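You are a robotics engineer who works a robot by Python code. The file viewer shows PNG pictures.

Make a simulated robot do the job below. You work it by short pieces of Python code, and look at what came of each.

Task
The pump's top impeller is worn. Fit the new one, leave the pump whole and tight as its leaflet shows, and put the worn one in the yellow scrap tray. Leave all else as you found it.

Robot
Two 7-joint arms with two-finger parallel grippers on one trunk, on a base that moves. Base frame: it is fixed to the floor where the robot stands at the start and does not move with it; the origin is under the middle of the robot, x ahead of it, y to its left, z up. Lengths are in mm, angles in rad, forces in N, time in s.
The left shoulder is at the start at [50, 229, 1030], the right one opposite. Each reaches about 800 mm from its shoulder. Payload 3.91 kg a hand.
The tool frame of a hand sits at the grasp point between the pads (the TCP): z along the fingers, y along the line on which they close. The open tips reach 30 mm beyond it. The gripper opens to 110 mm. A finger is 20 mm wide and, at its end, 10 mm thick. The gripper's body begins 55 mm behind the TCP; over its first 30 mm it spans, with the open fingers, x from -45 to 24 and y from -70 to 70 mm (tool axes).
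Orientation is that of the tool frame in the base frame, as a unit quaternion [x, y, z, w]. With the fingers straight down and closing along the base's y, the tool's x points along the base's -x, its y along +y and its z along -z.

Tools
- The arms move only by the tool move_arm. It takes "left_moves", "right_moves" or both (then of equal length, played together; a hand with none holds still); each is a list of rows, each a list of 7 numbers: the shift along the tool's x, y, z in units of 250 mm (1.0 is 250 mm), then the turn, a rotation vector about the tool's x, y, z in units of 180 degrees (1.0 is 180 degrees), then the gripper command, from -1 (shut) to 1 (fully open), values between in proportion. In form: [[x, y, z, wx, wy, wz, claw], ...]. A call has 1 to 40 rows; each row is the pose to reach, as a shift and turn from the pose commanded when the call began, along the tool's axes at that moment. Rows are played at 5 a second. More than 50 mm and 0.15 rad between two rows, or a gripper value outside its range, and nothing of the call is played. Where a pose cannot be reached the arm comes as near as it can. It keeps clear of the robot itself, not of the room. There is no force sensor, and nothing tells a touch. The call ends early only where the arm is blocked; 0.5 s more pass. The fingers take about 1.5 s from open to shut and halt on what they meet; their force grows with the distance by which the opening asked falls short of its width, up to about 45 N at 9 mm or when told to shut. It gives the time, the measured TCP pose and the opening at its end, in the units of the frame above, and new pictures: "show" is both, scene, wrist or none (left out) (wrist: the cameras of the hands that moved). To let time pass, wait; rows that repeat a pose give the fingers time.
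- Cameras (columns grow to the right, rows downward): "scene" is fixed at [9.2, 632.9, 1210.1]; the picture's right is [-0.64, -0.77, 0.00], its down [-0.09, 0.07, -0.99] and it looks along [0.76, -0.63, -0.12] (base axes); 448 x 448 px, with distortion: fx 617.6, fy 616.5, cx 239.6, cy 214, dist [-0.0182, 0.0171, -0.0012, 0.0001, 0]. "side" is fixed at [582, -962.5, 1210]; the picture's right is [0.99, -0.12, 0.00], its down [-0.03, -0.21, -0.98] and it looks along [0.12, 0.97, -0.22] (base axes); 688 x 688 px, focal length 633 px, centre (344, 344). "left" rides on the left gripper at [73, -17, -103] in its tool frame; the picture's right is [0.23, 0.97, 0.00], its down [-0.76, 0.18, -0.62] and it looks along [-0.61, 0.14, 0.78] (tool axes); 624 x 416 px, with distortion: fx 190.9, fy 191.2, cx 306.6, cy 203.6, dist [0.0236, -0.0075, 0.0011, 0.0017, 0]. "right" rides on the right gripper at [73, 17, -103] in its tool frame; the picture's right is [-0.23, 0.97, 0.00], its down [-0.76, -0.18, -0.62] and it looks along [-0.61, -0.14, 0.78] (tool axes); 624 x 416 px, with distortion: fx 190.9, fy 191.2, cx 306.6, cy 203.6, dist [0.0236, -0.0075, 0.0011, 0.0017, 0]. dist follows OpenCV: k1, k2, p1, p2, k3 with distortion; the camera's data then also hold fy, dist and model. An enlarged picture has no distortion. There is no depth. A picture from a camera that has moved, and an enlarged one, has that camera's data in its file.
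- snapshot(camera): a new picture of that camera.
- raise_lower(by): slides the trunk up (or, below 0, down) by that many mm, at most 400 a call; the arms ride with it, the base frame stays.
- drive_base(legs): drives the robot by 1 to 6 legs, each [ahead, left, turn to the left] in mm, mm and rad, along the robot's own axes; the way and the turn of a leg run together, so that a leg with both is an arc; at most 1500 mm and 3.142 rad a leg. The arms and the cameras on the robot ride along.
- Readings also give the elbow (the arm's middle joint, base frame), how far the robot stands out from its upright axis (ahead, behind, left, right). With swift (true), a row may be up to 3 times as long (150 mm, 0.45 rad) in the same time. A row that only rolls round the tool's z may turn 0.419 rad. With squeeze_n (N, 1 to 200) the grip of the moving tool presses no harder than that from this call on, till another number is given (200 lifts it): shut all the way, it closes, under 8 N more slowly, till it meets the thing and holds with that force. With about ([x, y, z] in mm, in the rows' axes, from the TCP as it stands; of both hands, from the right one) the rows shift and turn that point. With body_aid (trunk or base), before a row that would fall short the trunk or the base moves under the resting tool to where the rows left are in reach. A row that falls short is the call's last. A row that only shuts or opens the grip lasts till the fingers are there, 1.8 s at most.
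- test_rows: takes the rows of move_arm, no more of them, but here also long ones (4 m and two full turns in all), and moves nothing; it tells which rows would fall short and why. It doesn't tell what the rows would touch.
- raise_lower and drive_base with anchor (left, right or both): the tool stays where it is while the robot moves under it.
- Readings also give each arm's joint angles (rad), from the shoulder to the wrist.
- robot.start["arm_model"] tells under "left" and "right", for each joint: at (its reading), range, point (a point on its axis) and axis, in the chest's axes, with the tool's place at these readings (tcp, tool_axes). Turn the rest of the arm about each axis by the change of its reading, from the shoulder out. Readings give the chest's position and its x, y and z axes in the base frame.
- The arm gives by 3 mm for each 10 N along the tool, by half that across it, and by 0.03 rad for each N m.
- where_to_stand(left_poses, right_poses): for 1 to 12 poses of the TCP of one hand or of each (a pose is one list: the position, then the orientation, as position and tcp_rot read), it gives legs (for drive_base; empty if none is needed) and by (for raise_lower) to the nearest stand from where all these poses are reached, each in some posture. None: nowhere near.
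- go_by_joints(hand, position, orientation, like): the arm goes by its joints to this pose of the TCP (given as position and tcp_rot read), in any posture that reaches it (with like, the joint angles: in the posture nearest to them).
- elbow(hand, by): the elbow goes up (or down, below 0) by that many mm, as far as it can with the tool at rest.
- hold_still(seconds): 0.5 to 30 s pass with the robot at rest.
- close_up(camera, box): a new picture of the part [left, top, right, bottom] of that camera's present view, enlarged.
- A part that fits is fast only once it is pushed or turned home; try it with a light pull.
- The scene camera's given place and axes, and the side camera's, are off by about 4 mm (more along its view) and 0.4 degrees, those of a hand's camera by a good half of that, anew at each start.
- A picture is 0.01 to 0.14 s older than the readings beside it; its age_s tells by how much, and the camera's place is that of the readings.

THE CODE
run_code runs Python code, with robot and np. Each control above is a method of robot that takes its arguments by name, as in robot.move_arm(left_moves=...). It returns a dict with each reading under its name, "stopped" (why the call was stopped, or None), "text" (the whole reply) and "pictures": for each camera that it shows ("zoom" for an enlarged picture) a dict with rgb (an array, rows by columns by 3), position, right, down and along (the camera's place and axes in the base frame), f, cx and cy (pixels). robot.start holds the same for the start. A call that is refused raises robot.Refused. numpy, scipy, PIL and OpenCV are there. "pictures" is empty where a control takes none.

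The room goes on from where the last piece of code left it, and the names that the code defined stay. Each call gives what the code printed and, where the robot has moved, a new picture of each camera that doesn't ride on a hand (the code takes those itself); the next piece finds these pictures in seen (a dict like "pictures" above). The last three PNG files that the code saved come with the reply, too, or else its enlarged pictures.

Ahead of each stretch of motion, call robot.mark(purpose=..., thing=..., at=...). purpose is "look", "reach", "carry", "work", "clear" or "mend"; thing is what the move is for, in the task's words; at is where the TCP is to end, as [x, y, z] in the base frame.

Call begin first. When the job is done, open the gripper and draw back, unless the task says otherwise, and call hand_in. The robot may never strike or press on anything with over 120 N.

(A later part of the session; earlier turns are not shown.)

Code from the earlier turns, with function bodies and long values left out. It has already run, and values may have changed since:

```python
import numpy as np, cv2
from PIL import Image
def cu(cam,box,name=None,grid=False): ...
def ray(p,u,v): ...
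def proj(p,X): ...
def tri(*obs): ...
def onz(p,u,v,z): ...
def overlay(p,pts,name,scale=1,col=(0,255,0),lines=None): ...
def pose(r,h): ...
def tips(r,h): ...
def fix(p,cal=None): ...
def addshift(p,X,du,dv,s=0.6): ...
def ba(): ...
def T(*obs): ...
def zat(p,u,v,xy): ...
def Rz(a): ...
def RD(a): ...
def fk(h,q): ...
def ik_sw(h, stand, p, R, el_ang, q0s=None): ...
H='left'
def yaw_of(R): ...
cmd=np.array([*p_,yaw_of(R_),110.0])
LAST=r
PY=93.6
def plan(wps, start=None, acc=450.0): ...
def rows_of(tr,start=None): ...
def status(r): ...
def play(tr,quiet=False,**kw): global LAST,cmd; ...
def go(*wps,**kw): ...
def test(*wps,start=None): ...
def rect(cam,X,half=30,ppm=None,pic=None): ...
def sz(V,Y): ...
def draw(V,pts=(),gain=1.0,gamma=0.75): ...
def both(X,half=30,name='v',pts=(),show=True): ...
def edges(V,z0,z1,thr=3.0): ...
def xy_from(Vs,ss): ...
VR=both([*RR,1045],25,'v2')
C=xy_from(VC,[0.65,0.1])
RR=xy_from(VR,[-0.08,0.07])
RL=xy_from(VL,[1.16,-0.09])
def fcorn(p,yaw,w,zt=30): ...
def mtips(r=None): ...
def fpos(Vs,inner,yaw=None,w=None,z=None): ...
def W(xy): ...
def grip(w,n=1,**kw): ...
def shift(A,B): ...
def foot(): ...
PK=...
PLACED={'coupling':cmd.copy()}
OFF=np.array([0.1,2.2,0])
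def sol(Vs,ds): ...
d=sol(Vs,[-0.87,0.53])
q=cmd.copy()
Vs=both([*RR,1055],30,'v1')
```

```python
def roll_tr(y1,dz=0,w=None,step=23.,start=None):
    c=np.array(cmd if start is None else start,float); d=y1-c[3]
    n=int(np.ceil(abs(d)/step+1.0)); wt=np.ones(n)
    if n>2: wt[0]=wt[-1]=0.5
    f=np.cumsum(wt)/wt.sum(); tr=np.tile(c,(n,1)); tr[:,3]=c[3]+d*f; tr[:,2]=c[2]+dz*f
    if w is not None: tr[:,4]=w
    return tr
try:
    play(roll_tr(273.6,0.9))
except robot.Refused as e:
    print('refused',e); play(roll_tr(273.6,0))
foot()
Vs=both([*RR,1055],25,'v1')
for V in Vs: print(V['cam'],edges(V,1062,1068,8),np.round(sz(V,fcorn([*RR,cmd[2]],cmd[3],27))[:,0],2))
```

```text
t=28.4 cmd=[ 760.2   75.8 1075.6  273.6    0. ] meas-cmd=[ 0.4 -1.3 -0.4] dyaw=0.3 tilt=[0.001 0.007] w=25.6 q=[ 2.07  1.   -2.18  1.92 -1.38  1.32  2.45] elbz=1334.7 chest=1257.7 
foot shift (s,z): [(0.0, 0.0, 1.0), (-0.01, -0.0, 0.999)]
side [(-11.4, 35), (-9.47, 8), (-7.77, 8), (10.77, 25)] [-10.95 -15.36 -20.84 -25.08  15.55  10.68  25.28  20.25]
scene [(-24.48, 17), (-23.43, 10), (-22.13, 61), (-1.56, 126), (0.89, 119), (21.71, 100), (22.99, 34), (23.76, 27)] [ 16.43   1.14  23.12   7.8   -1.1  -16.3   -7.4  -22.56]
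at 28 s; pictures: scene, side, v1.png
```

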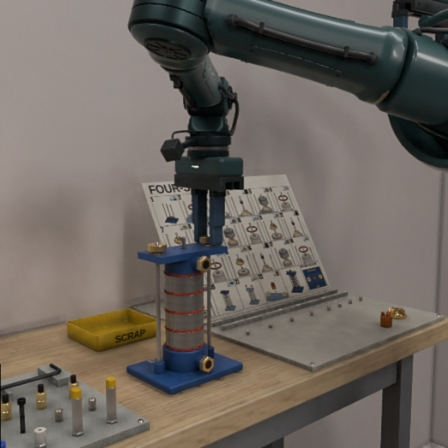

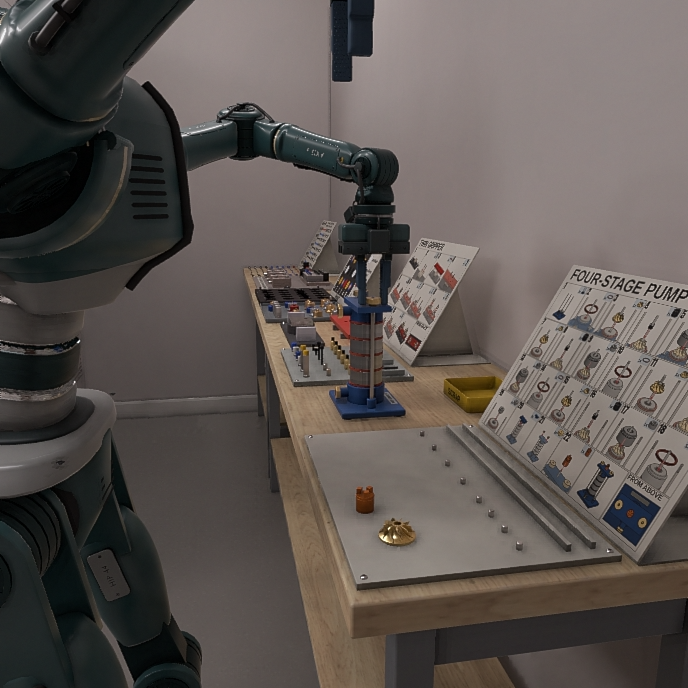

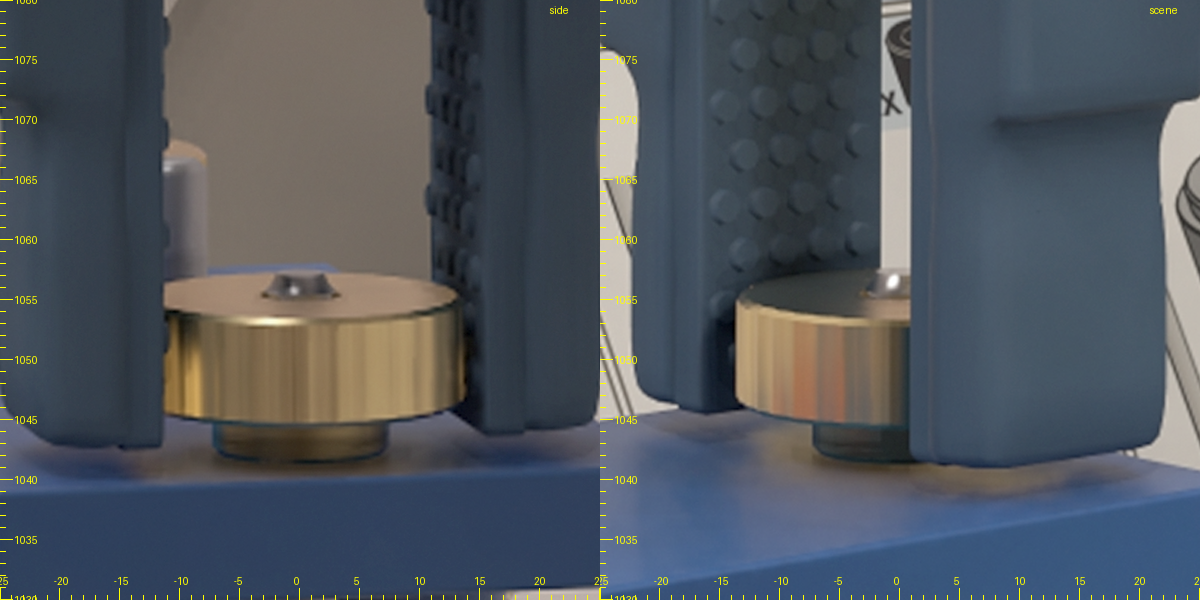

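```python
from scipy.ndimage import gaussian_filter1d as gf
def zedges(V,s0,s1,thr=6):
    m=(V['g']>=s0)&(V['g']<=s1); pr=V['im'][:,m].astype(float).mean(1); zz=V['X'][2]-V['g']
    g1=gf(pr,0.12*V['ppm'],axis=0,order=1)*V['ppm']/5; gr=np.linalg.norm(g1,axis=1); o=[]
    for i in range(2,len(gr)-2):
        if gr[i]>thr and gr[i]>=gr[i-1] and gr[i]>gr[i+1]: o.append((round(float(zz[i]),2),int(gr[i]*np.sign(-g1[i,0]))))
    return o   # sign + : brighter (red) above
print(zedges(VR[0],-3,3)); print(zedges(Vs[0],-3,3))
YLO,YHI=-26.4,293.6
def unscrew_stroke(zgrip,wopen,pull=1.5,pitch=1.0,xy=None):
    a=cmd.copy(); a[4]=wopen
    b=roll_tr(YLO,zgrip-a[2],start=a)
    if xy is not None: b[:,:2]=a[:2]+np.linspace(0,1,len(b))[:,None]*(np.array(xy)-a[:2])
    c=b[-1].copy(); c[4]=0
    d=roll_tr(YHI,pitch*(YHI-YLO)/360+pull,start=c)
    return play(np.vstack([a,b,c,d]))
turnsR=270/360
def strip(ims,name):
    W_=Image.new('RGB',(sum(i.width for i in ims),ims[0].height));x=0
    for i in ims: W_.paste(i,(x,0)); x+=i.width
    W_.save(name+'.png')
ims=[]
for k in range(2):
    unscrew_stroke(1074.7+turnsR,34); turnsR+=(YHI-YLO)/360
    V=rect('side',[*RR,1055],20); ims.append(draw(V)); print(round(turnsR,2),zedges(V,-3,3))
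strip(ims,'v1'); foot()
```

```text
[(1058.12, 10), (1057.46, -14), (1056.96, -16), (1055.46, 38), (1054.96, -10), (1054.46, -7), (1054.12, -14), (1052.71, -55), (1052.12, 62), (1044.04, 34), (1043.54, -9), (1042.88, 9), (1039.79, -18), (1039.12, 9), (1029.38, -13), (1027.54, -15), (1026.71, -6)]
[(1058.04, 17), (1057.46, -17), (1056.96, 24), (1055.54, 8), (1054.96, -23), (1053.46, -44), (1052.88, 54), (1044.79, 37), (1044.29, -8), (1043.54, 8), (1041.71, 11), (1041.29, -10), (1040.71, -12), (1040.29, -16)]
t=36.1 cmd=[ 760.2   75.8 1077.8  293.6    0. ] meas-cmd=[ 0.4 -1.6 -2.1] dyaw=-0.3 tilt=[0.001 0.002] w=24.1 q=[ 2.09  1.   -2.2   1.92 -1.37  1.32  2.78] elbz=1336.7 chest=1256.2 
1.64 [(1058.17, -33), (1057.03, 37), (1055.9, -46), (1054.37, 38), (1053.77, -22), (1045.7, 30), (1045.17, -9), (1043.57, -15), (1042.7, 37), (1042.17, -16), (1040.63, -12), (1040.1, 13)]
t=43.7 cmd=[ 760.2   75.8 1078.7  293.6    0. ] meas-cmd=[ 1.2 -1.9 -1.4] dyaw=0.1 tilt=[0.003 0.001] w=24.1 q=[ 2.09  1.   -2.2   1.92 -1.37  1.31  2.79] elbz=1341.5 chest=1260.4 
2.53 [(1059.03, -34), (1057.63, 36), (1057.1, 28), (1056.7, -49), (1055.23, 44), (1054.7, -20), (1046.57, 33), (1046.03, -9), (1044.37, -23), (1043.5, 50), (1042.97, -20), (1042.37, 6), (1041.9, 9), (1041.43, -10), (1040.63, -9), (1040.1, 14)]
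foot shift (s,z): [(0.01, 0.0, 1.0), (-0.02, -0.0, 0.999)]
at 44 s; pictures: scene, side, v1.png
```

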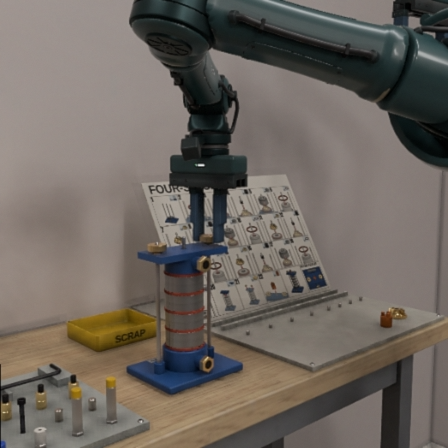

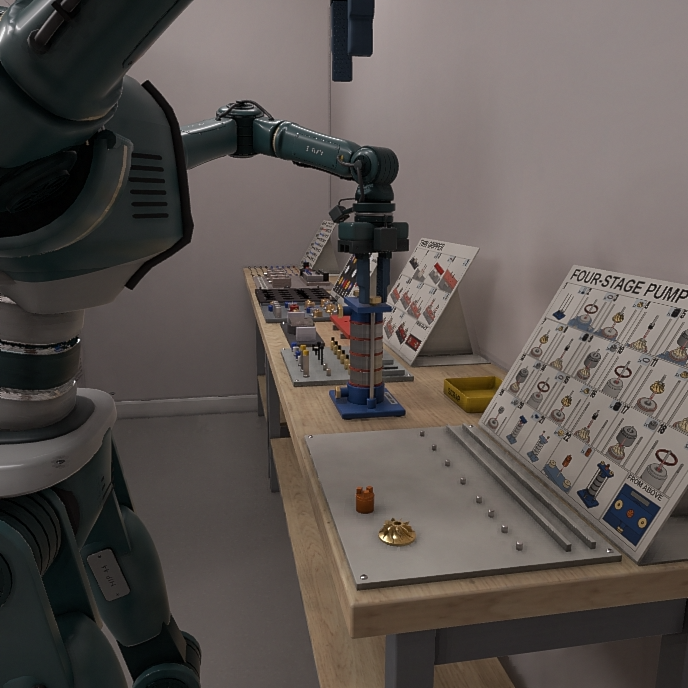

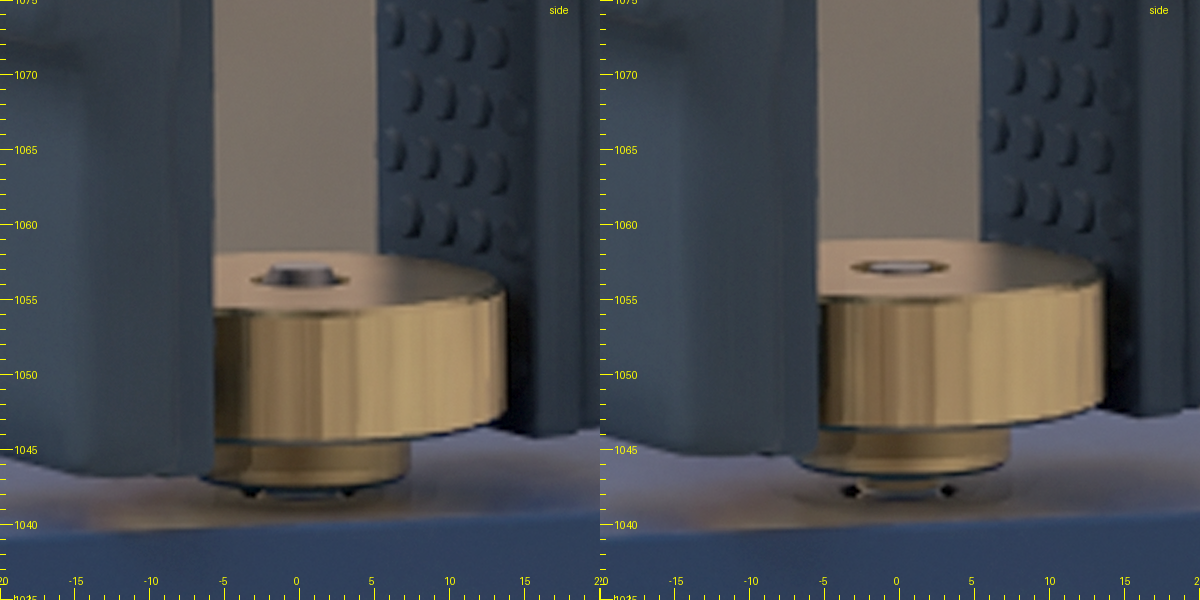

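```python
def nut_rise(xy,exp,z_lo=1044.04,dz_top=8.67):
    V=rect('side',[*xy,1050+exp],20); E=zedges(V,-3,3,8)
    cands=[]
    for z,g in E:
        if g>12 and -1.5<z-z_lo-exp<4:
            s=[abs(g2) for z2,g2 in E if abs(z2-z-dz_top)<0.25]
            if s: cands.append((g+max(s),z-z_lo))
    return (round(max(cands)[1],2) if cands else None),V
for k in range(16):
    r=unscrew_stroke(1074.7+turnsR,34); turnsR+=(YHI-YLO)/360
    h,V=nut_rise(RR,turnsR); print(round(turnsR,2),h)
    if h is None or abs(h-turnsR)>0.3: break
both([*RR,1055],25,'v1'); foot()
```

```text
t=51.6 cmd=[ 760.2   75.8 1079.6  293.6    0. ] meas-cmd=[ 1.2 -2.  -2.3] dyaw=-0.3 tilt=[ 0.004 -0.001] w=24.1 q=[ 2.08  1.   -2.19  1.92 -1.37  1.32  2.78] elbz=1341.2 chest=1260.6 
3.42 3.48
t=59.3 cmd=[ 760.2   75.8 1080.5  293.6    0. ] meas-cmd=[-0.5 -0.9  1.7] dyaw=-0.0 tilt=[-0.001 -0.002] w=24.1 q=[ 2.11  0.99 -2.21  1.92 -1.35  1.32  2.78] elbz=1340.0 chest=1257.5 
4.31 7.37
foot shift (s,z): [(0.01, 0.01, 1.0), (-0.03, -0.0, 0.998)]
at 59 s; pictures: scene, side, v1.png
```

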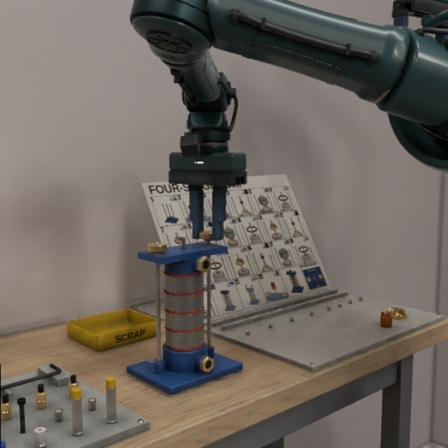

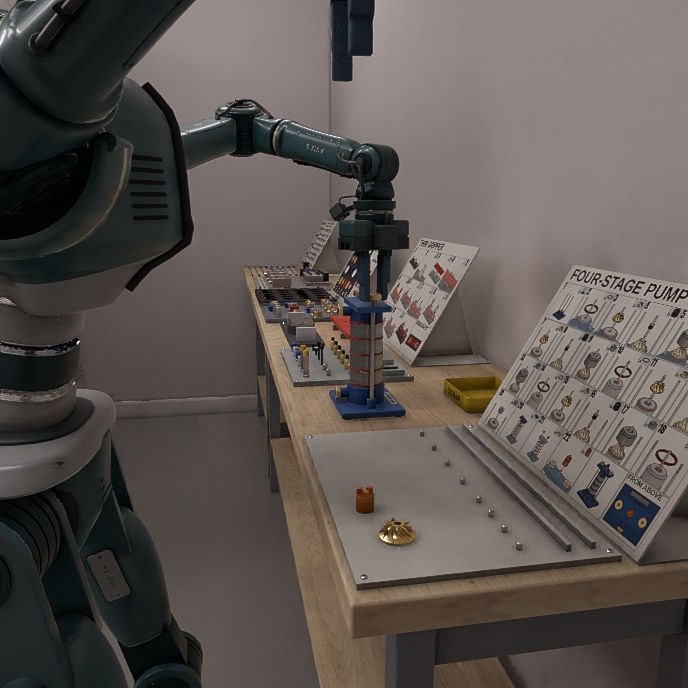

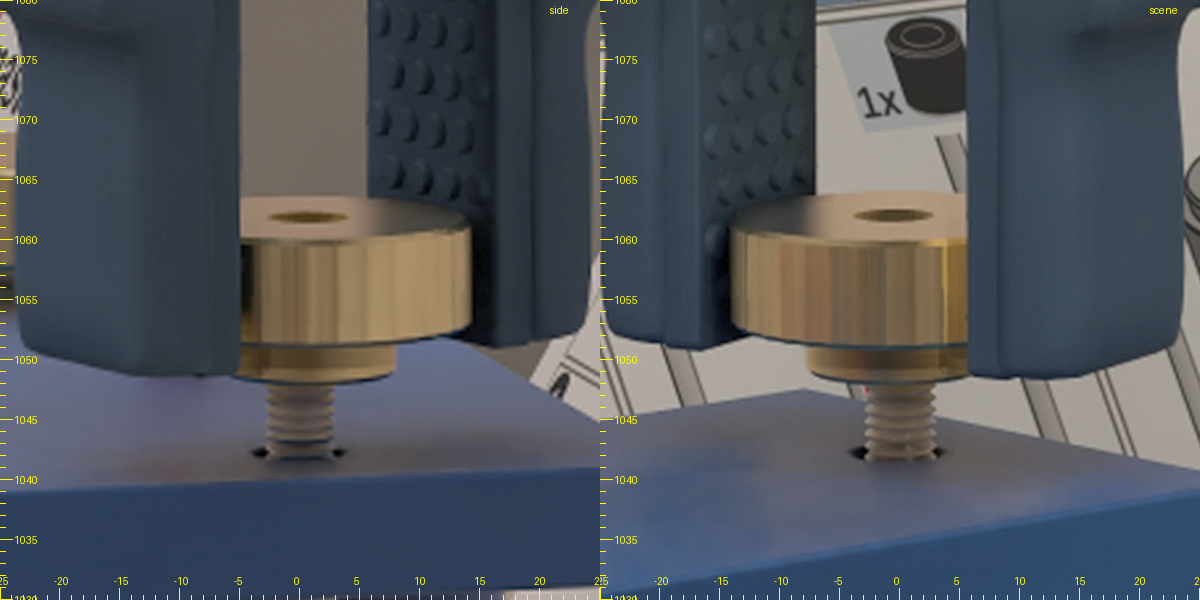

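```python
robot.mark(purpose='carry',thing='right thumb nut',at=[*PK['nutR'],890])
NUTR_CMD=cmd.copy()
r=go((None,None,1093,None,None,40),(None,None,1112,None,None,120,10),(735,-20,1105,215,None,230,50),(*PK['nutR'],925,PY,None,230,20),(None,None,897,None,None,100),(None,None,890,None,None,30))
PLACED['nutR']=cmd.copy()
robot.mark(purpose='clear',thing='right thumb nut',at=[*PK['nutR'],935])
grip(38,quiet=True)
robot.mark(purpose='reach',thing='left thumb nut',at=[*RL,1074.5])
OFF=np.array([-0.4,2.8,0])
r=go((None,None,945,None,None,150,20),(735,-20,1115,35,36,230,50),(*W(RL),1112,YLO,36,230,15),(None,None,1095,None,None,90),(None,None,1075,None,None,60))
Vs=both([*RL,1060],35,'v1',mtips())
for V in Vs: print(V['cam'],edges(V,1060,1066,8),np.round(sz(V,fcorn([*RL,cmd[2]],cmd[3],37.4))[:,0],2))
both([*PK['nutR'],865],25,'v2');
```

```text
t=65.6 cmd=[ 687.  -195.   890.    93.6    0. ] meas-cmd=[ 1.8  1.4 -1.2] dyaw=0.1 tilt=[ 0.001 -0.001] w=24.1 q=[ 1.54  0.19 -2.13  1.79 -1.74  1.02  0.14] elbz=1239.7 chest=1258.0 
t=70.5 cmd=[ 754.3  171.4 1075.   -26.4   36. ] meas-cmd=[ 0.4 -5.3 33. ] dyaw=1.6 tilt=[ 0.003 -0.003] w=36.2 q=[ 1.78  1.26 -1.69  1.83 -1.49  1.63 -3.01] elbz=1274.8 chest=1257.2 
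clock: 70.5
left_position: [754.7, 166.1, 1108.0]
left_tcp_rot: [0.215, 0.977, -0.001, 0.002]
left_grip_width: 36.2
left_joint angles: [1.784, 1.264, -1.693, 1.834, -1.489, 1.63, -3.011]
left_elbow: [491.8, 309.5, 1274.8]
left hand out of reach, approached as far as the arm can: row 18 (row 18: joint 7 at its end (1 is at the shoulder); short by 13.0 mm and 0.035 rad)
right_position: [667.2, -325.5, 1365.2]
right_tcp_rot: [-0.004, 1.0, 0.001, 0.0]
right_grip_width: 109.8
right_joint angles: [2.166, 0.555, -1.288, 1.73, -0.913, 2.018, -1.735]
right_elbow: [609.3, -585.3, 1412.2]
left joints allow a turn about the tool's z of: [0.0, -5.934]
trunk travel left (down, up): [-478.0, 25.0]
robot x, y, heading: [334.1, -211.5, 0.009]
stands out: [471.0, 295.0, 581.0, 442.0]
chest position: [332.1, -212.1, 1257.2]
chest axes: [[1.0, 0.0069, 0.0002], [-0.0069, 1.0, 0.0001], [-0.0002, -0.0001, 1.0]]
Traceback (most recent call last):
  File "code31", line 10, in <module>
    r=go((None,None,945,None,None,150,20),(735,-20,1115,35,36,230,50),(*W(RL),1112,YLO,36,230,15),(None,None,1095,None,None,90),(None,None,1075,None,None,60))
  File "code16", line 55, in go
    def go(*wps,**kw): return play(plan(wps),**kw)
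                              ~~~~^^^^^^^^^^^^^^^^
  File "code16", line 52, in play
    status(r); print(r['text']); raise RuntimeError('stopped')
                                 ^^^^^^^^^^^^^^^^^^^^^^^^^^^^^
RuntimeError: stopped
at 71 s; pictures: scene, side
```

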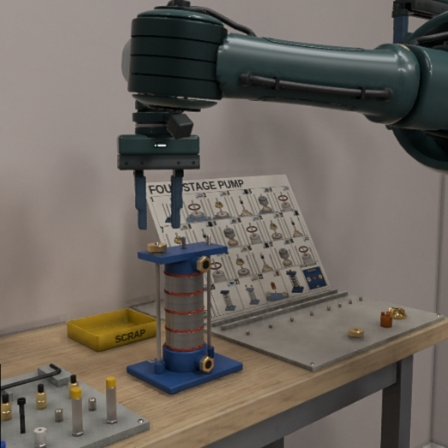

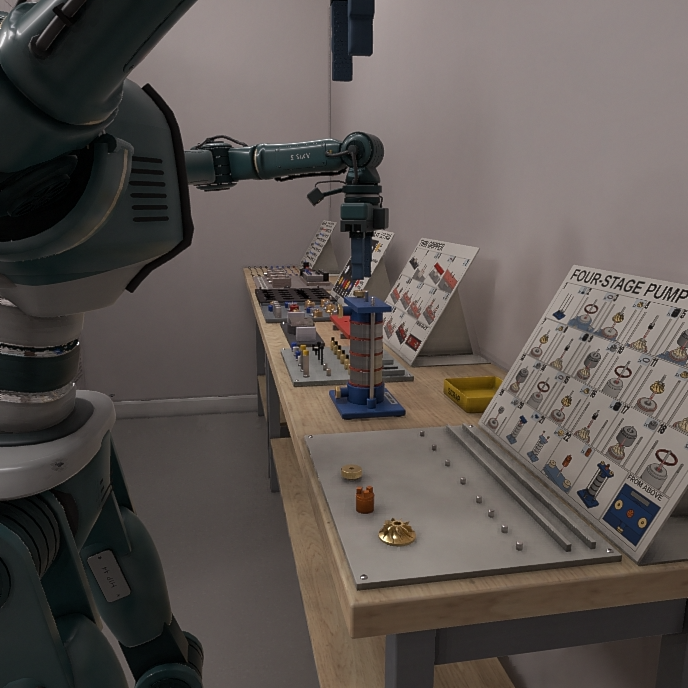

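```python
p_,R_=pose(LAST,H)
cmd=np.array([*(p_-[0.4,-1.6,-0.4]),yaw_of(R_),36.])
print(cmd)
YLO,YHI=-11.4,303.6
r=go((*W(RL),1097,YLO,36,150,5),(None,None,1076,None,None,60))
Vs=both([*RL,1060],35,'v1',mtips())
for V in Vs: print(V['cam'],edges(V,1060,1066,8),np.round(sz(V,fcorn([*RL,cmd[2]],cmd[3],37.4))[:,0],2))
both([*PK['nutR'],865],25,'v2');
```

```text
[ 754.3         167.7        1108.4         -24.82141369   36.        ]
t=71.9 cmd=[ 754.3  171.4 1076.   -11.4   36. ] meas-cmd=[-0.5 -0.4 -1.2] dyaw=0.0 tilt=[0.002 0.004] w=36.2 q=[ 1.72  1.28 -1.71  1.84 -1.53  1.56 -2.79] elbz=1268.1 chest=1257.2 
side [(-32.67, 18), (-28.11, 9), (-27.01, 9), (-26.69, 9), (-22.68, 11), (-21.23, 9), (-17.46, 19), (-16.33, 10), (-14.2, 12), (-13.91, 11), (-13.53, 12), (-12.82, 31), (8.64, 12), (9.52, 13), (9.94, 12), (10.49, 36)] [  9.26 -11.05   8.86 -11.63  10.7   -8.96  11.07  -8.42]
scene [(-30.02, 38), (-14.25, 37), (3.52, 12), (4.13, 11), (4.47, 11), (8.83, 11), (10.7, 11), (13.23, 14), (14.07, 69), (21.4, 10), (30.27, 44), (30.73, 8), (31.47, 18), (32.34, 22), (34.59, 21)] [ 13.75  21.09  22.86  30.36 -20.95 -14.26 -30.41 -23.89]
at 72 s; pictures: scene, side, v1.png, v2.png
```

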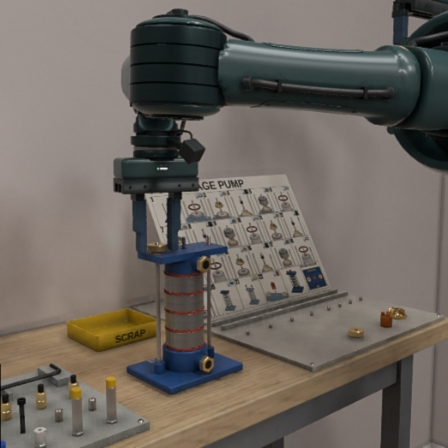

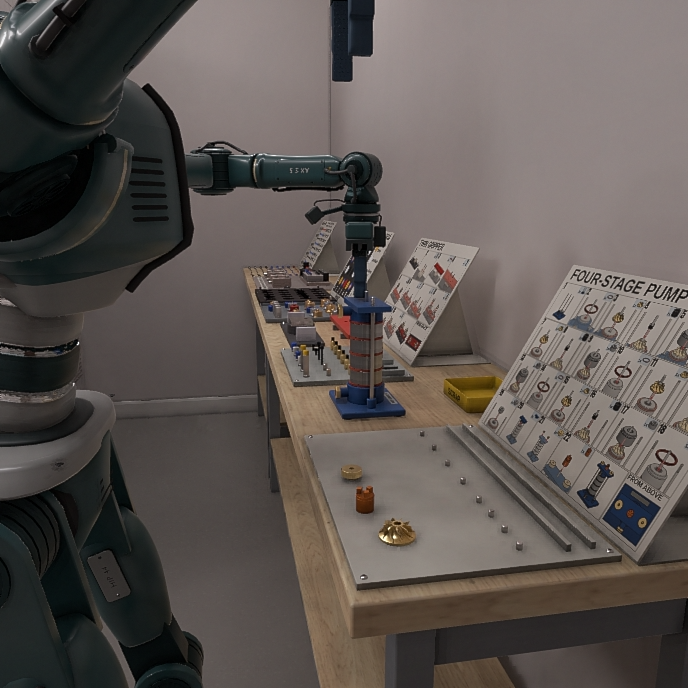

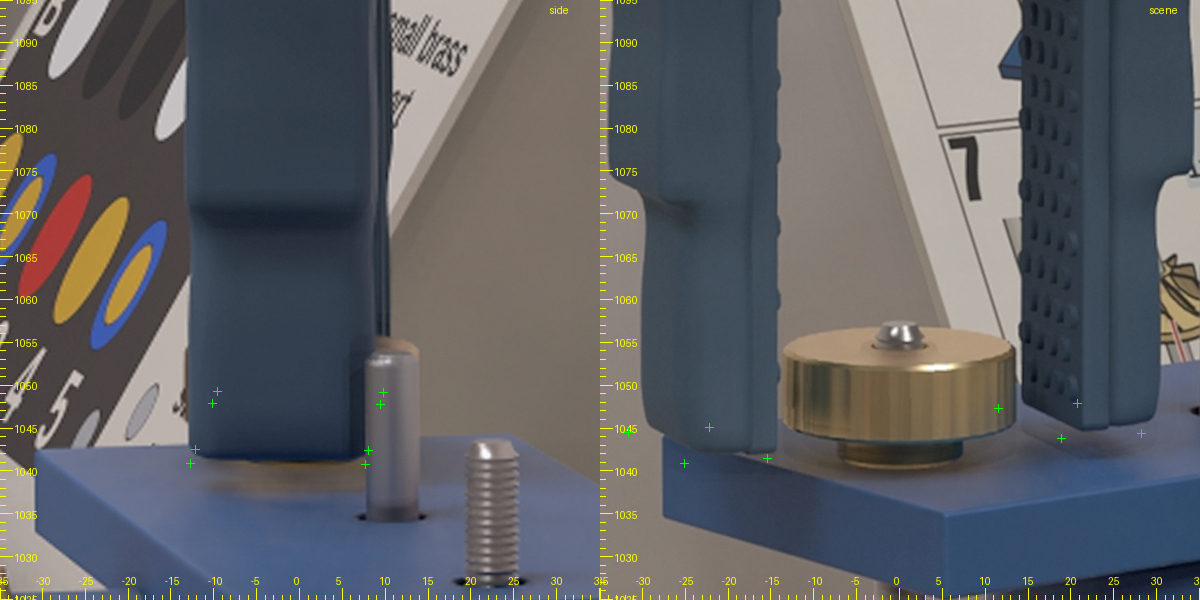

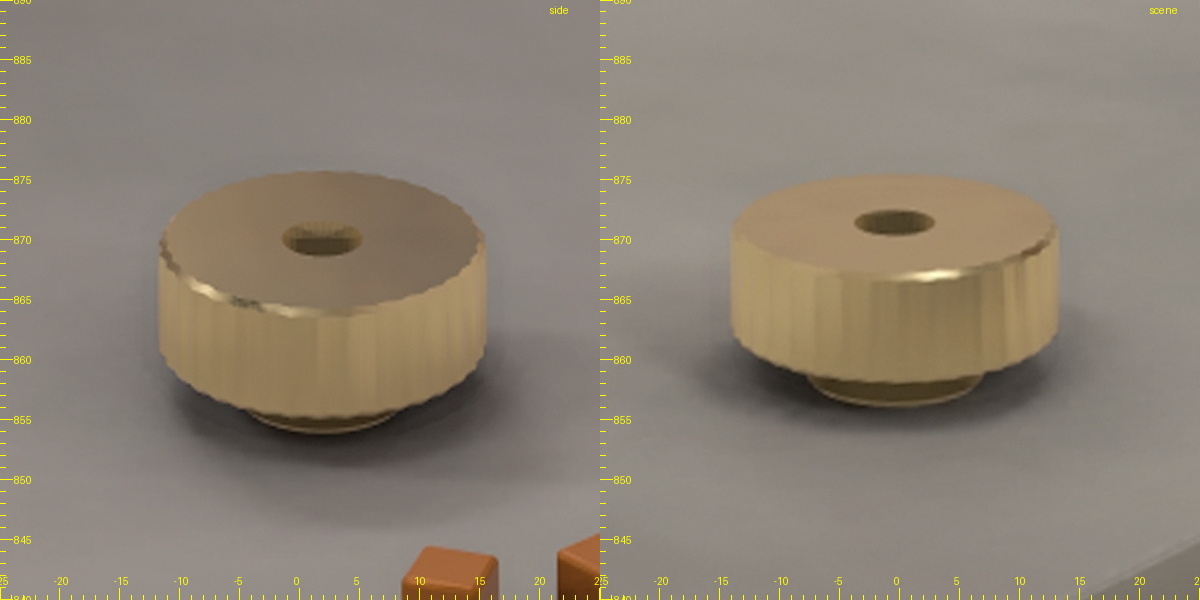

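```python
d=sol(Vs,[-0.88,0.16]); print(d)
robot.mark(purpose='work',thing='left thumb nut',at=[*RL,1080])
q=cmd.copy(); q[:2]-=0.75*d; q[2]=1075.2; q[4]=0
play(np.vstack([q,roll_tr(YHI,0.9,start=q)])); turnsL=(YHI-YLO)/360
ZG=1075.2
h,V=nut_rise(RL,turnsL); print(turnsL,h); foot()
for k in range(6):
    if h is None or abs(h-turnsL)>0.45: break
    r=unscrew_stroke(ZG+turnsL,34,pull=1.5 if turnsL>2.5 else 0); turnsL+=(YHI-YLO)/360
    h,V=nut_rise(RL,turnsL); print(round(turnsL,2),h)
both([*RL,1055],25,'v1'); foot()
```

```text
[-0.83903712  0.33465028]
t=75.4 cmd=[ 754.9  171.2 1076.1  303.6    0. ] meas-cmd=[-0.2 -0.9 -1.2] dyaw=-0.1 tilt=[0. 0.] w=24.2 q=[ 1.68  1.28 -1.68  1.83 -1.54  1.56  2.7 ] elbz=1270.1 chest=1258.6 
0.875 1.0
foot shift (s,z): [(-0.0, 0.01, 1.0), (-0.04, -0.0, 1.0)]
t=83.0 cmd=[ 754.9  171.2 1077.   303.6    0. ] meas-cmd=[-0.2 -0.9 -2. ] dyaw=-0.1 tilt=[-0.004  0.   ] w=24.2 q=[ 1.72  1.27 -1.72  1.83 -1.53  1.56  2.71] elbz=1269.9 chest=1257.3 
1.75 1.94
t=90.6 cmd=[ 754.9  171.2 1077.8  303.6    0. ] meas-cmd=[-0.1 -0.4 -0. ] dyaw=0.3 tilt=[0.001 0.002] w=24.2 q=[ 1.75  1.27 -1.74  1.84 -1.52  1.55  2.71] elbz=1272.8 chest=1255.3 
2.62 2.82
t=98.2 cmd=[ 754.9  171.2 1080.2  303.6    0. ] meas-cmd=[-0.2 -1.  -2.2] dyaw=-0.1 tilt=[-0.003 -0.001] w=24.2 q=[ 1.67  1.27 -1.67  1.83 -1.54  1.57  2.71] elbz=1272.8 chest=1260.1 
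3.5 3.69
t=106.3 cmd=[ 754.9  171.2 1081.1  303.6    0. ] meas-cmd=[ 0.2 -1.3 -2.1] dyaw=0.3 tilt=[0.001 0.002] w=24.2 q=[ 1.69  1.28 -1.68  1.84 -1.54  1.57  2.72] elbz=1272.8 chest=1258.4 
4.38 5.37
foot shift (s,z): [(-0.0, 0.02, 1.0), (-0.04, -0.01, 0.999)]
at 106 s; pictures: scene, side, v1.png
```

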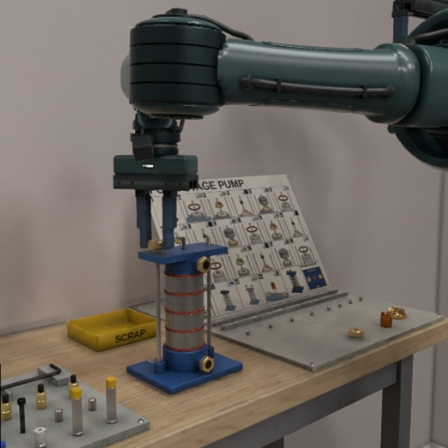

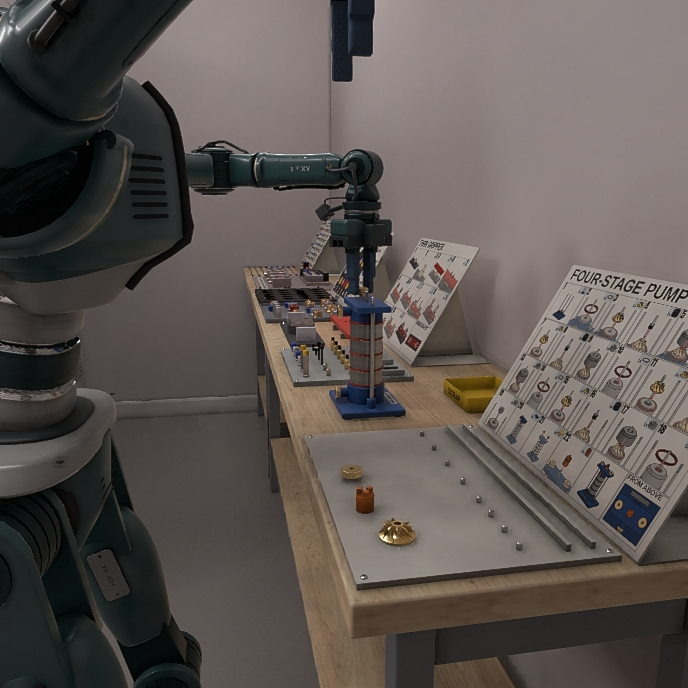

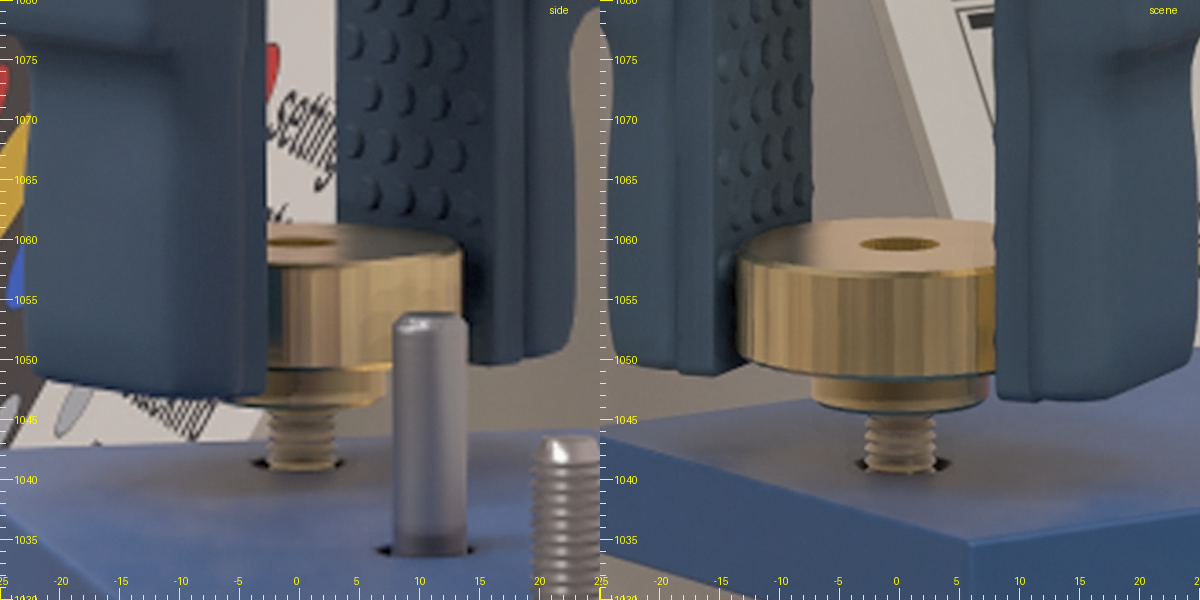

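```python
robot.mark(purpose='carry',thing='left thumb nut',at=[*PK['nutL'],890])
NUTL_CMD=cmd.copy()
go((None,None,1084.5,None,None,30))
h,V=nut_rise(RL,8.0); print(h)
assert h is not None and h>7.3
r=go((None,None,1094,None,None,40),(None,None,1116,None,None,120,10),(735,-20,1108,200,None,230,50),(*PK['nutL'],925,PY,None,230,20),(None,None,897,None,None,100),(None,None,890,None,None,30))
PLACED['nutL']=cmd.copy()
robot.mark(purpose='clear',thing='left thumb nut',at=[*PK['nutL'],935])
grip(38,quiet=True)
robot.mark(purpose='reach',thing='pump cover',at=[*C,1066])
OFF=np.array([0,2.2,0])
r=go((None,None,945,None,None,150,20),(735,-20,1115,PY,66,230,50),(*W(C),1112,PY,66,230,15),(None,None,1095,None,None,90),(None,None,1077,None,None,60))
Vs=both([*C,1050],50,'v1',mtips())
for V in Vs: print(V['cam'],edges(V,1064,1070,10),np.round(sz(V,fcorn([*C,cmd[2]],cmd[3],67.4))[:,0],2))
```

```text
t=106.8 cmd=[ 754.9  171.2 1084.5  303.6    0. ] meas-cmd=[-1.5 -2.5 -0.9] dyaw=0.2 tilt=[0. 0.] w=24.2 q=[ 1.7   1.27 -1.67  1.83 -1.53  1.58  2.71] elbz=1271.7 chest=1258.4 
9.19
t=113.4 cmd=[ 685.  -155.   890.    93.6    0. ] meas-cmd=[ 0.5 -0.6  0.3] dyaw=-0.0 tilt=[0.004 0.002] w=24.2 q=[ 1.36  0.4  -1.94  1.88 -1.92  1.22  0.07] elbz=1189.9 chest=1258.2 
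t=117.1 cmd=[ 757.8  122.6 1077.    93.6   66. ] meas-cmd=[-0.2 -1.2  0.7] dyaw=-0.0 tilt=[0.004 0.002] w=65.6 q=[ 1.73  1.18 -1.73  1.89 -1.52  1.54 -0.81] elbz=1276.0 chest=1256.6 
side [(-48.62, 10), (-47.72, 17), (-46.95, 25), (-44.26, 10), (-30.55, 46), (-27.68, 10), (-24.83, 11), (-24.28, 10), (-23.89, 10), (-23.38, 12), (-22.75, 11), (-20.93, 33), (-15.91, 15), (-14.48, 29), (-14.01, 39), (-13.53, 34), (-13.07, 18), (-12.62, 16), (-12.23, 15), (-11.73, 12), (-11.1, 17), (30.63, 29), (45.19, 55), (46.52, 10)] [ 30.16  35.15  39.68  44.83 -35.01 -31.12 -44.83 -41.11]
scene [(-38.59, 11), (-37.95, 10), (-37.46, 10), (-33.04, 85), (-27.78, 14), (-12.51, 77), (-9.31, 10), (1.73, 13), (13.4, 77), (34.6, 74), (40.64, 10)] [-28.01 -12.44 -33.75 -18.23  13.37  29.3   19.94  35.92]
at 117 s; pictures: scene, side, v1.png
```

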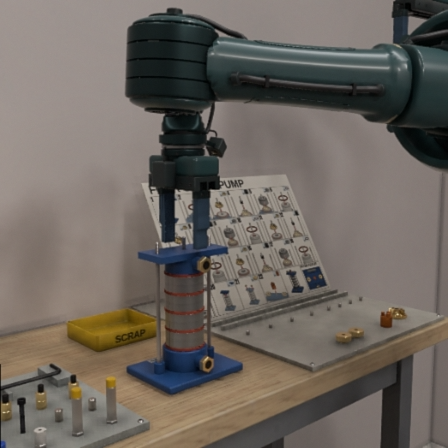

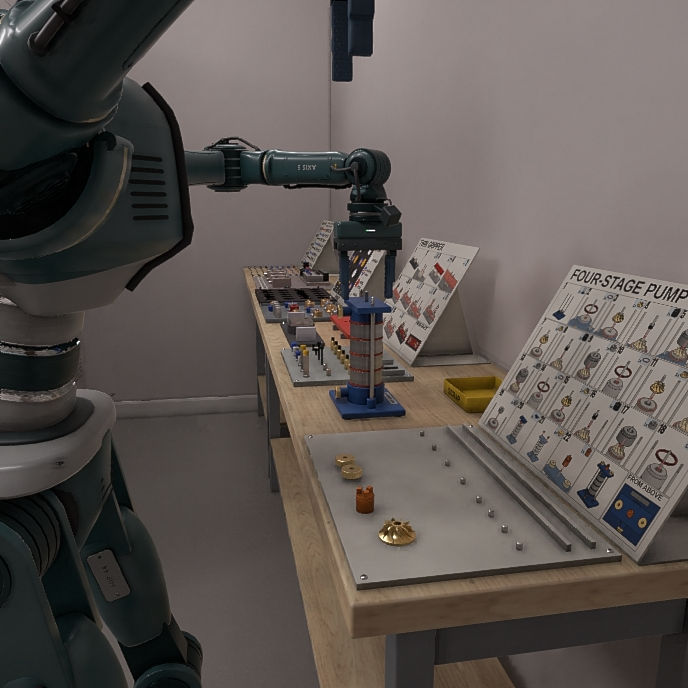

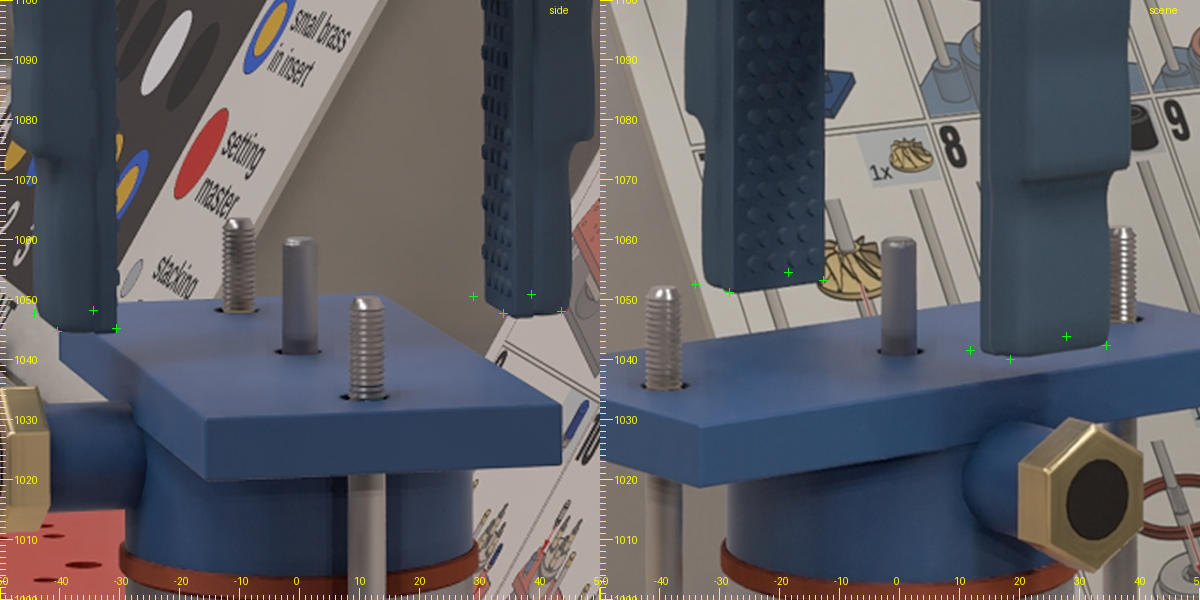

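```python
d=sol(Vs,[0.52,-0.02])
go((*(cmd[:2]-d*0.9),1066.2,None,64,40),quiet=True)
grip(0); COVER_CMD=cmd.copy()
robot.mark(purpose='carry',thing='pump cover',at=[*PK['cover'],914])
go((None,None,1076,None,None,25))
Vs=both([*C,1035],50,'v1',mtips()); foot()
```

```text
t=119.1 cmd=[ 757.3  122.9 1066.2   93.6    0. ] meas-cmd=[ 0.7 -1.9  1.3] dyaw=-0.0 tilt=[0.003 0.   ] w=57.8 q=[ 1.7   1.18 -1.74  1.89 -1.54  1.52 -0.81] elbz=1270.3 chest=1256.5 
t=120.0 cmd=[ 757.3  122.9 1076.    93.6    0. ] meas-cmd=[ 0.6 -1.2 -2.3] dyaw=0.0 tilt=[-0.001  0.001] w=57.8 q=[ 1.72  1.18 -1.72  1.89 -1.52  1.53 -0.81] elbz=1276.3 chest=1256.5 
foot shift (s,z): [(0.0, 0.01, 1.0), (-0.03, -0.0, 1.0)]
at 120 s; pictures: scene, side, v1.png
```

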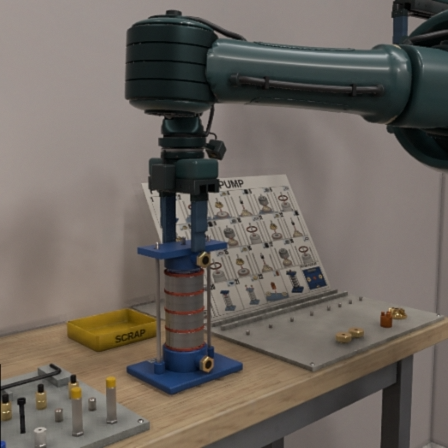

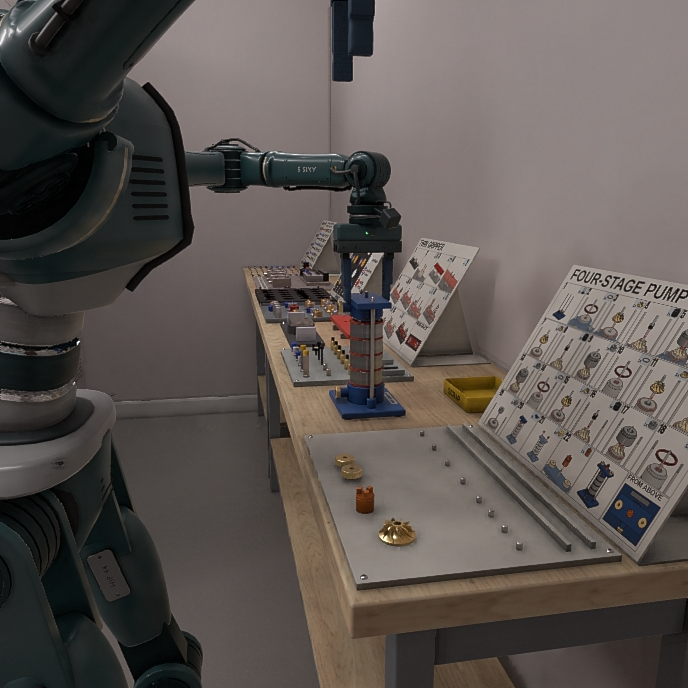

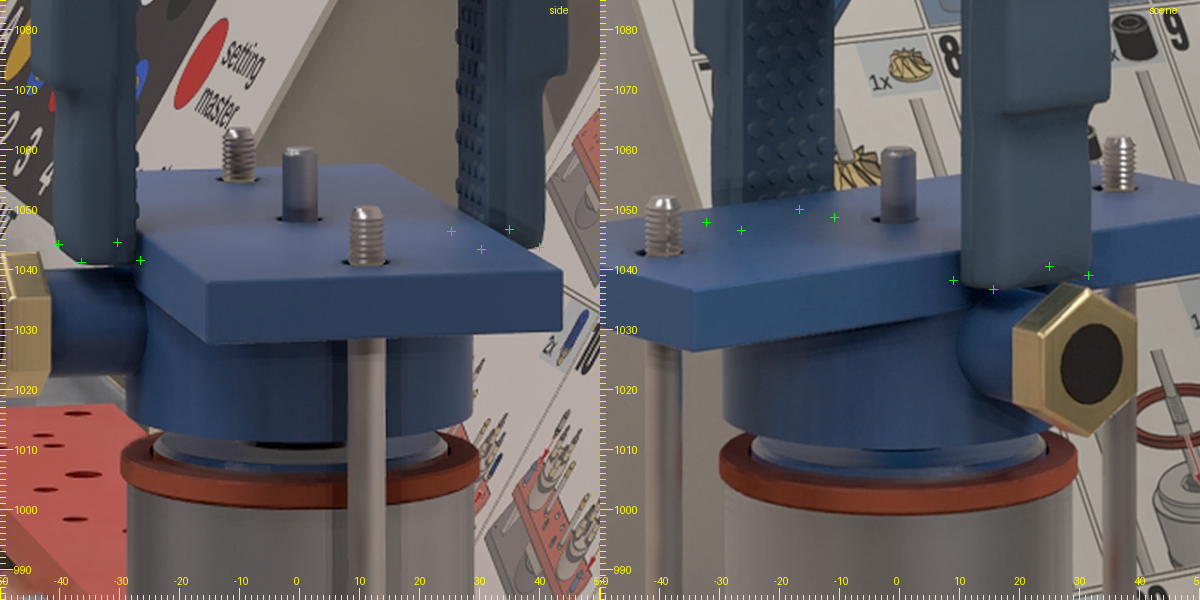

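```python
r=go((None,None,1115,None,None,45),(None,None,1142,None,None,100,12),(762,-50,1138,None,None,200,45),(*PK['cover'],960,None,None,200,25),(None,None,925,None,None,90),(None,None,914.5,None,None,30))
PLACED['cover']=cmd.copy()
Vs=both([*PK['cover'],885],70,'v2')
VN=rect('scene',[*C,1030],35); draw(VN).save('v1.png')
```

```text
t=124.7 cmd=[ 765.  -240.   914.5   93.6    0. ] meas-cmd=[ 0.7 -3.1  1. ] dyaw=0.0 tilt=[-0.     0.003] w=57.8 q=[ 1.41  0.1  -1.86  1.42 -1.69  1.25 -0.14] elbz=1203.2 chest=1256.9
at 125 s; pictures: scene, side, v2.png, v1.png
```

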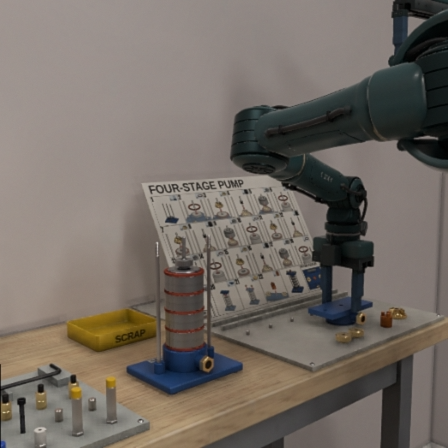

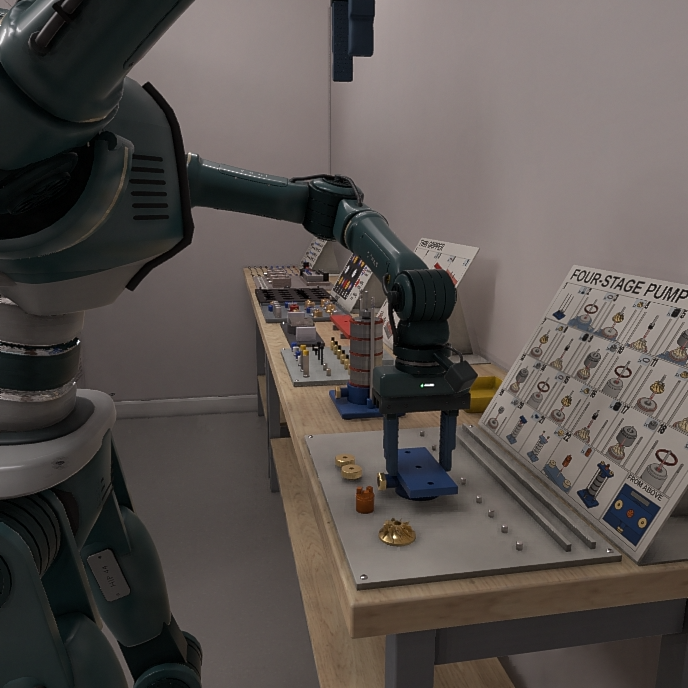

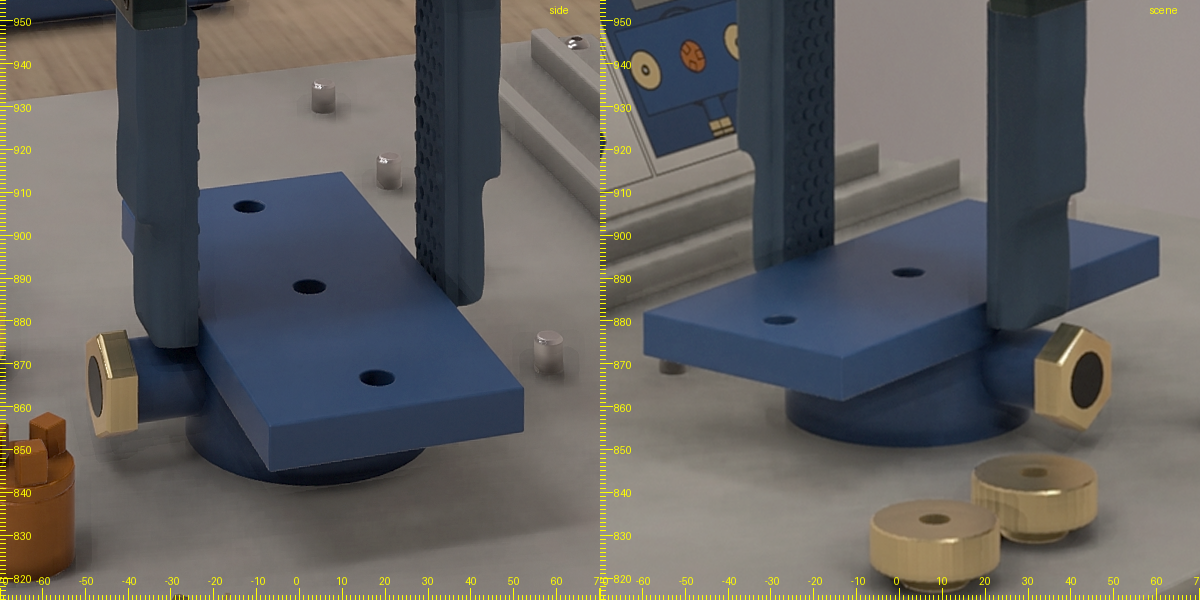

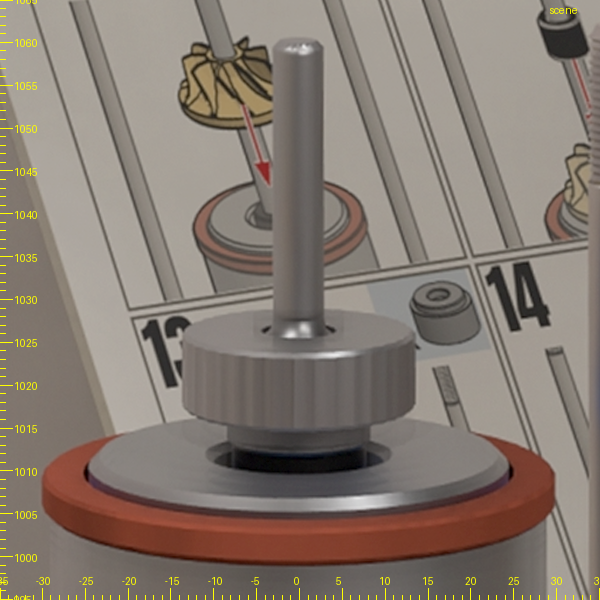

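```python
robot.mark(purpose='clear',thing='pump cover',at=[*PK['cover'],960])
grip(65,quiet=True)
YLO,YHI=-19.4,299.6
robot.mark(purpose='reach',thing='shaft nut',at=[*C,1046])
OFF=np.array([-0.2,2.6,0])
r=go((None,None,965,None,None,150,20),(750,-30,1118,30,40,230,50),(*W(C),1114,YLO,36,230,15),(None,None,1085,None,None,120),(None,None,1046.5,None,None,70))
Vs=both([*C,1030],35,'v1',mtips())
for V in Vs: print(V['cam'],edges(V,1032,1038,8),np.round(sz(V,fcorn([*C,cmd[2]],cmd[3],37.4))[:,0],2))
both([*PK['cover'],885],70,'v2');
```

```text
t=129.8 cmd=[ 757.6  123.  1046.5  -19.4   36. ] meas-cmd=[ 1.8 -1.8  0.2] dyaw=0.2 tilt=[ 0.002 -0.002] w=36.3 q=[ 1.62  1.18 -1.71  1.88 -1.58  1.48 -2.78] elbz=1261.1 chest=1259.9 
side [(-22.72, 10), (-22.14, 10), (-13.8, 13), (7.08, 11), (7.55, 21), (8.41, 9), (10.16, 16), (10.86, 22), (13.35, 9), (14.12, 26), (15.29, 17), (26.32, 10), (27.12, 10), (27.44, 9), (28.5, 9), (28.9, 9), (29.72, 26), (30.71, 17), (31.31, 18), (32.14, 13), (32.71, 13)] [  6.67 -13.34   4.91 -15.27  12.95  -6.43  14.56  -4.65]
scene [(-30.07, 28), (-15.81, 52), (-14.27, 9), (-12.36, 18), (-11.1, 14), (-3.02, 9), (-2.4, 10), (1.6, 9), (2.79, 32), (9.23, 10), (11.77, 12), (15.51, 53), (21.14, 9), (24.04, 9), (30.27, 52), (33.67, 18), (34.75, 9)] [ 15.22  20.76  24.66  30.39 -20.54 -15.72 -30.24 -25.61]
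at 130 s; pictures: scene, side, v1.png, v2.png
```

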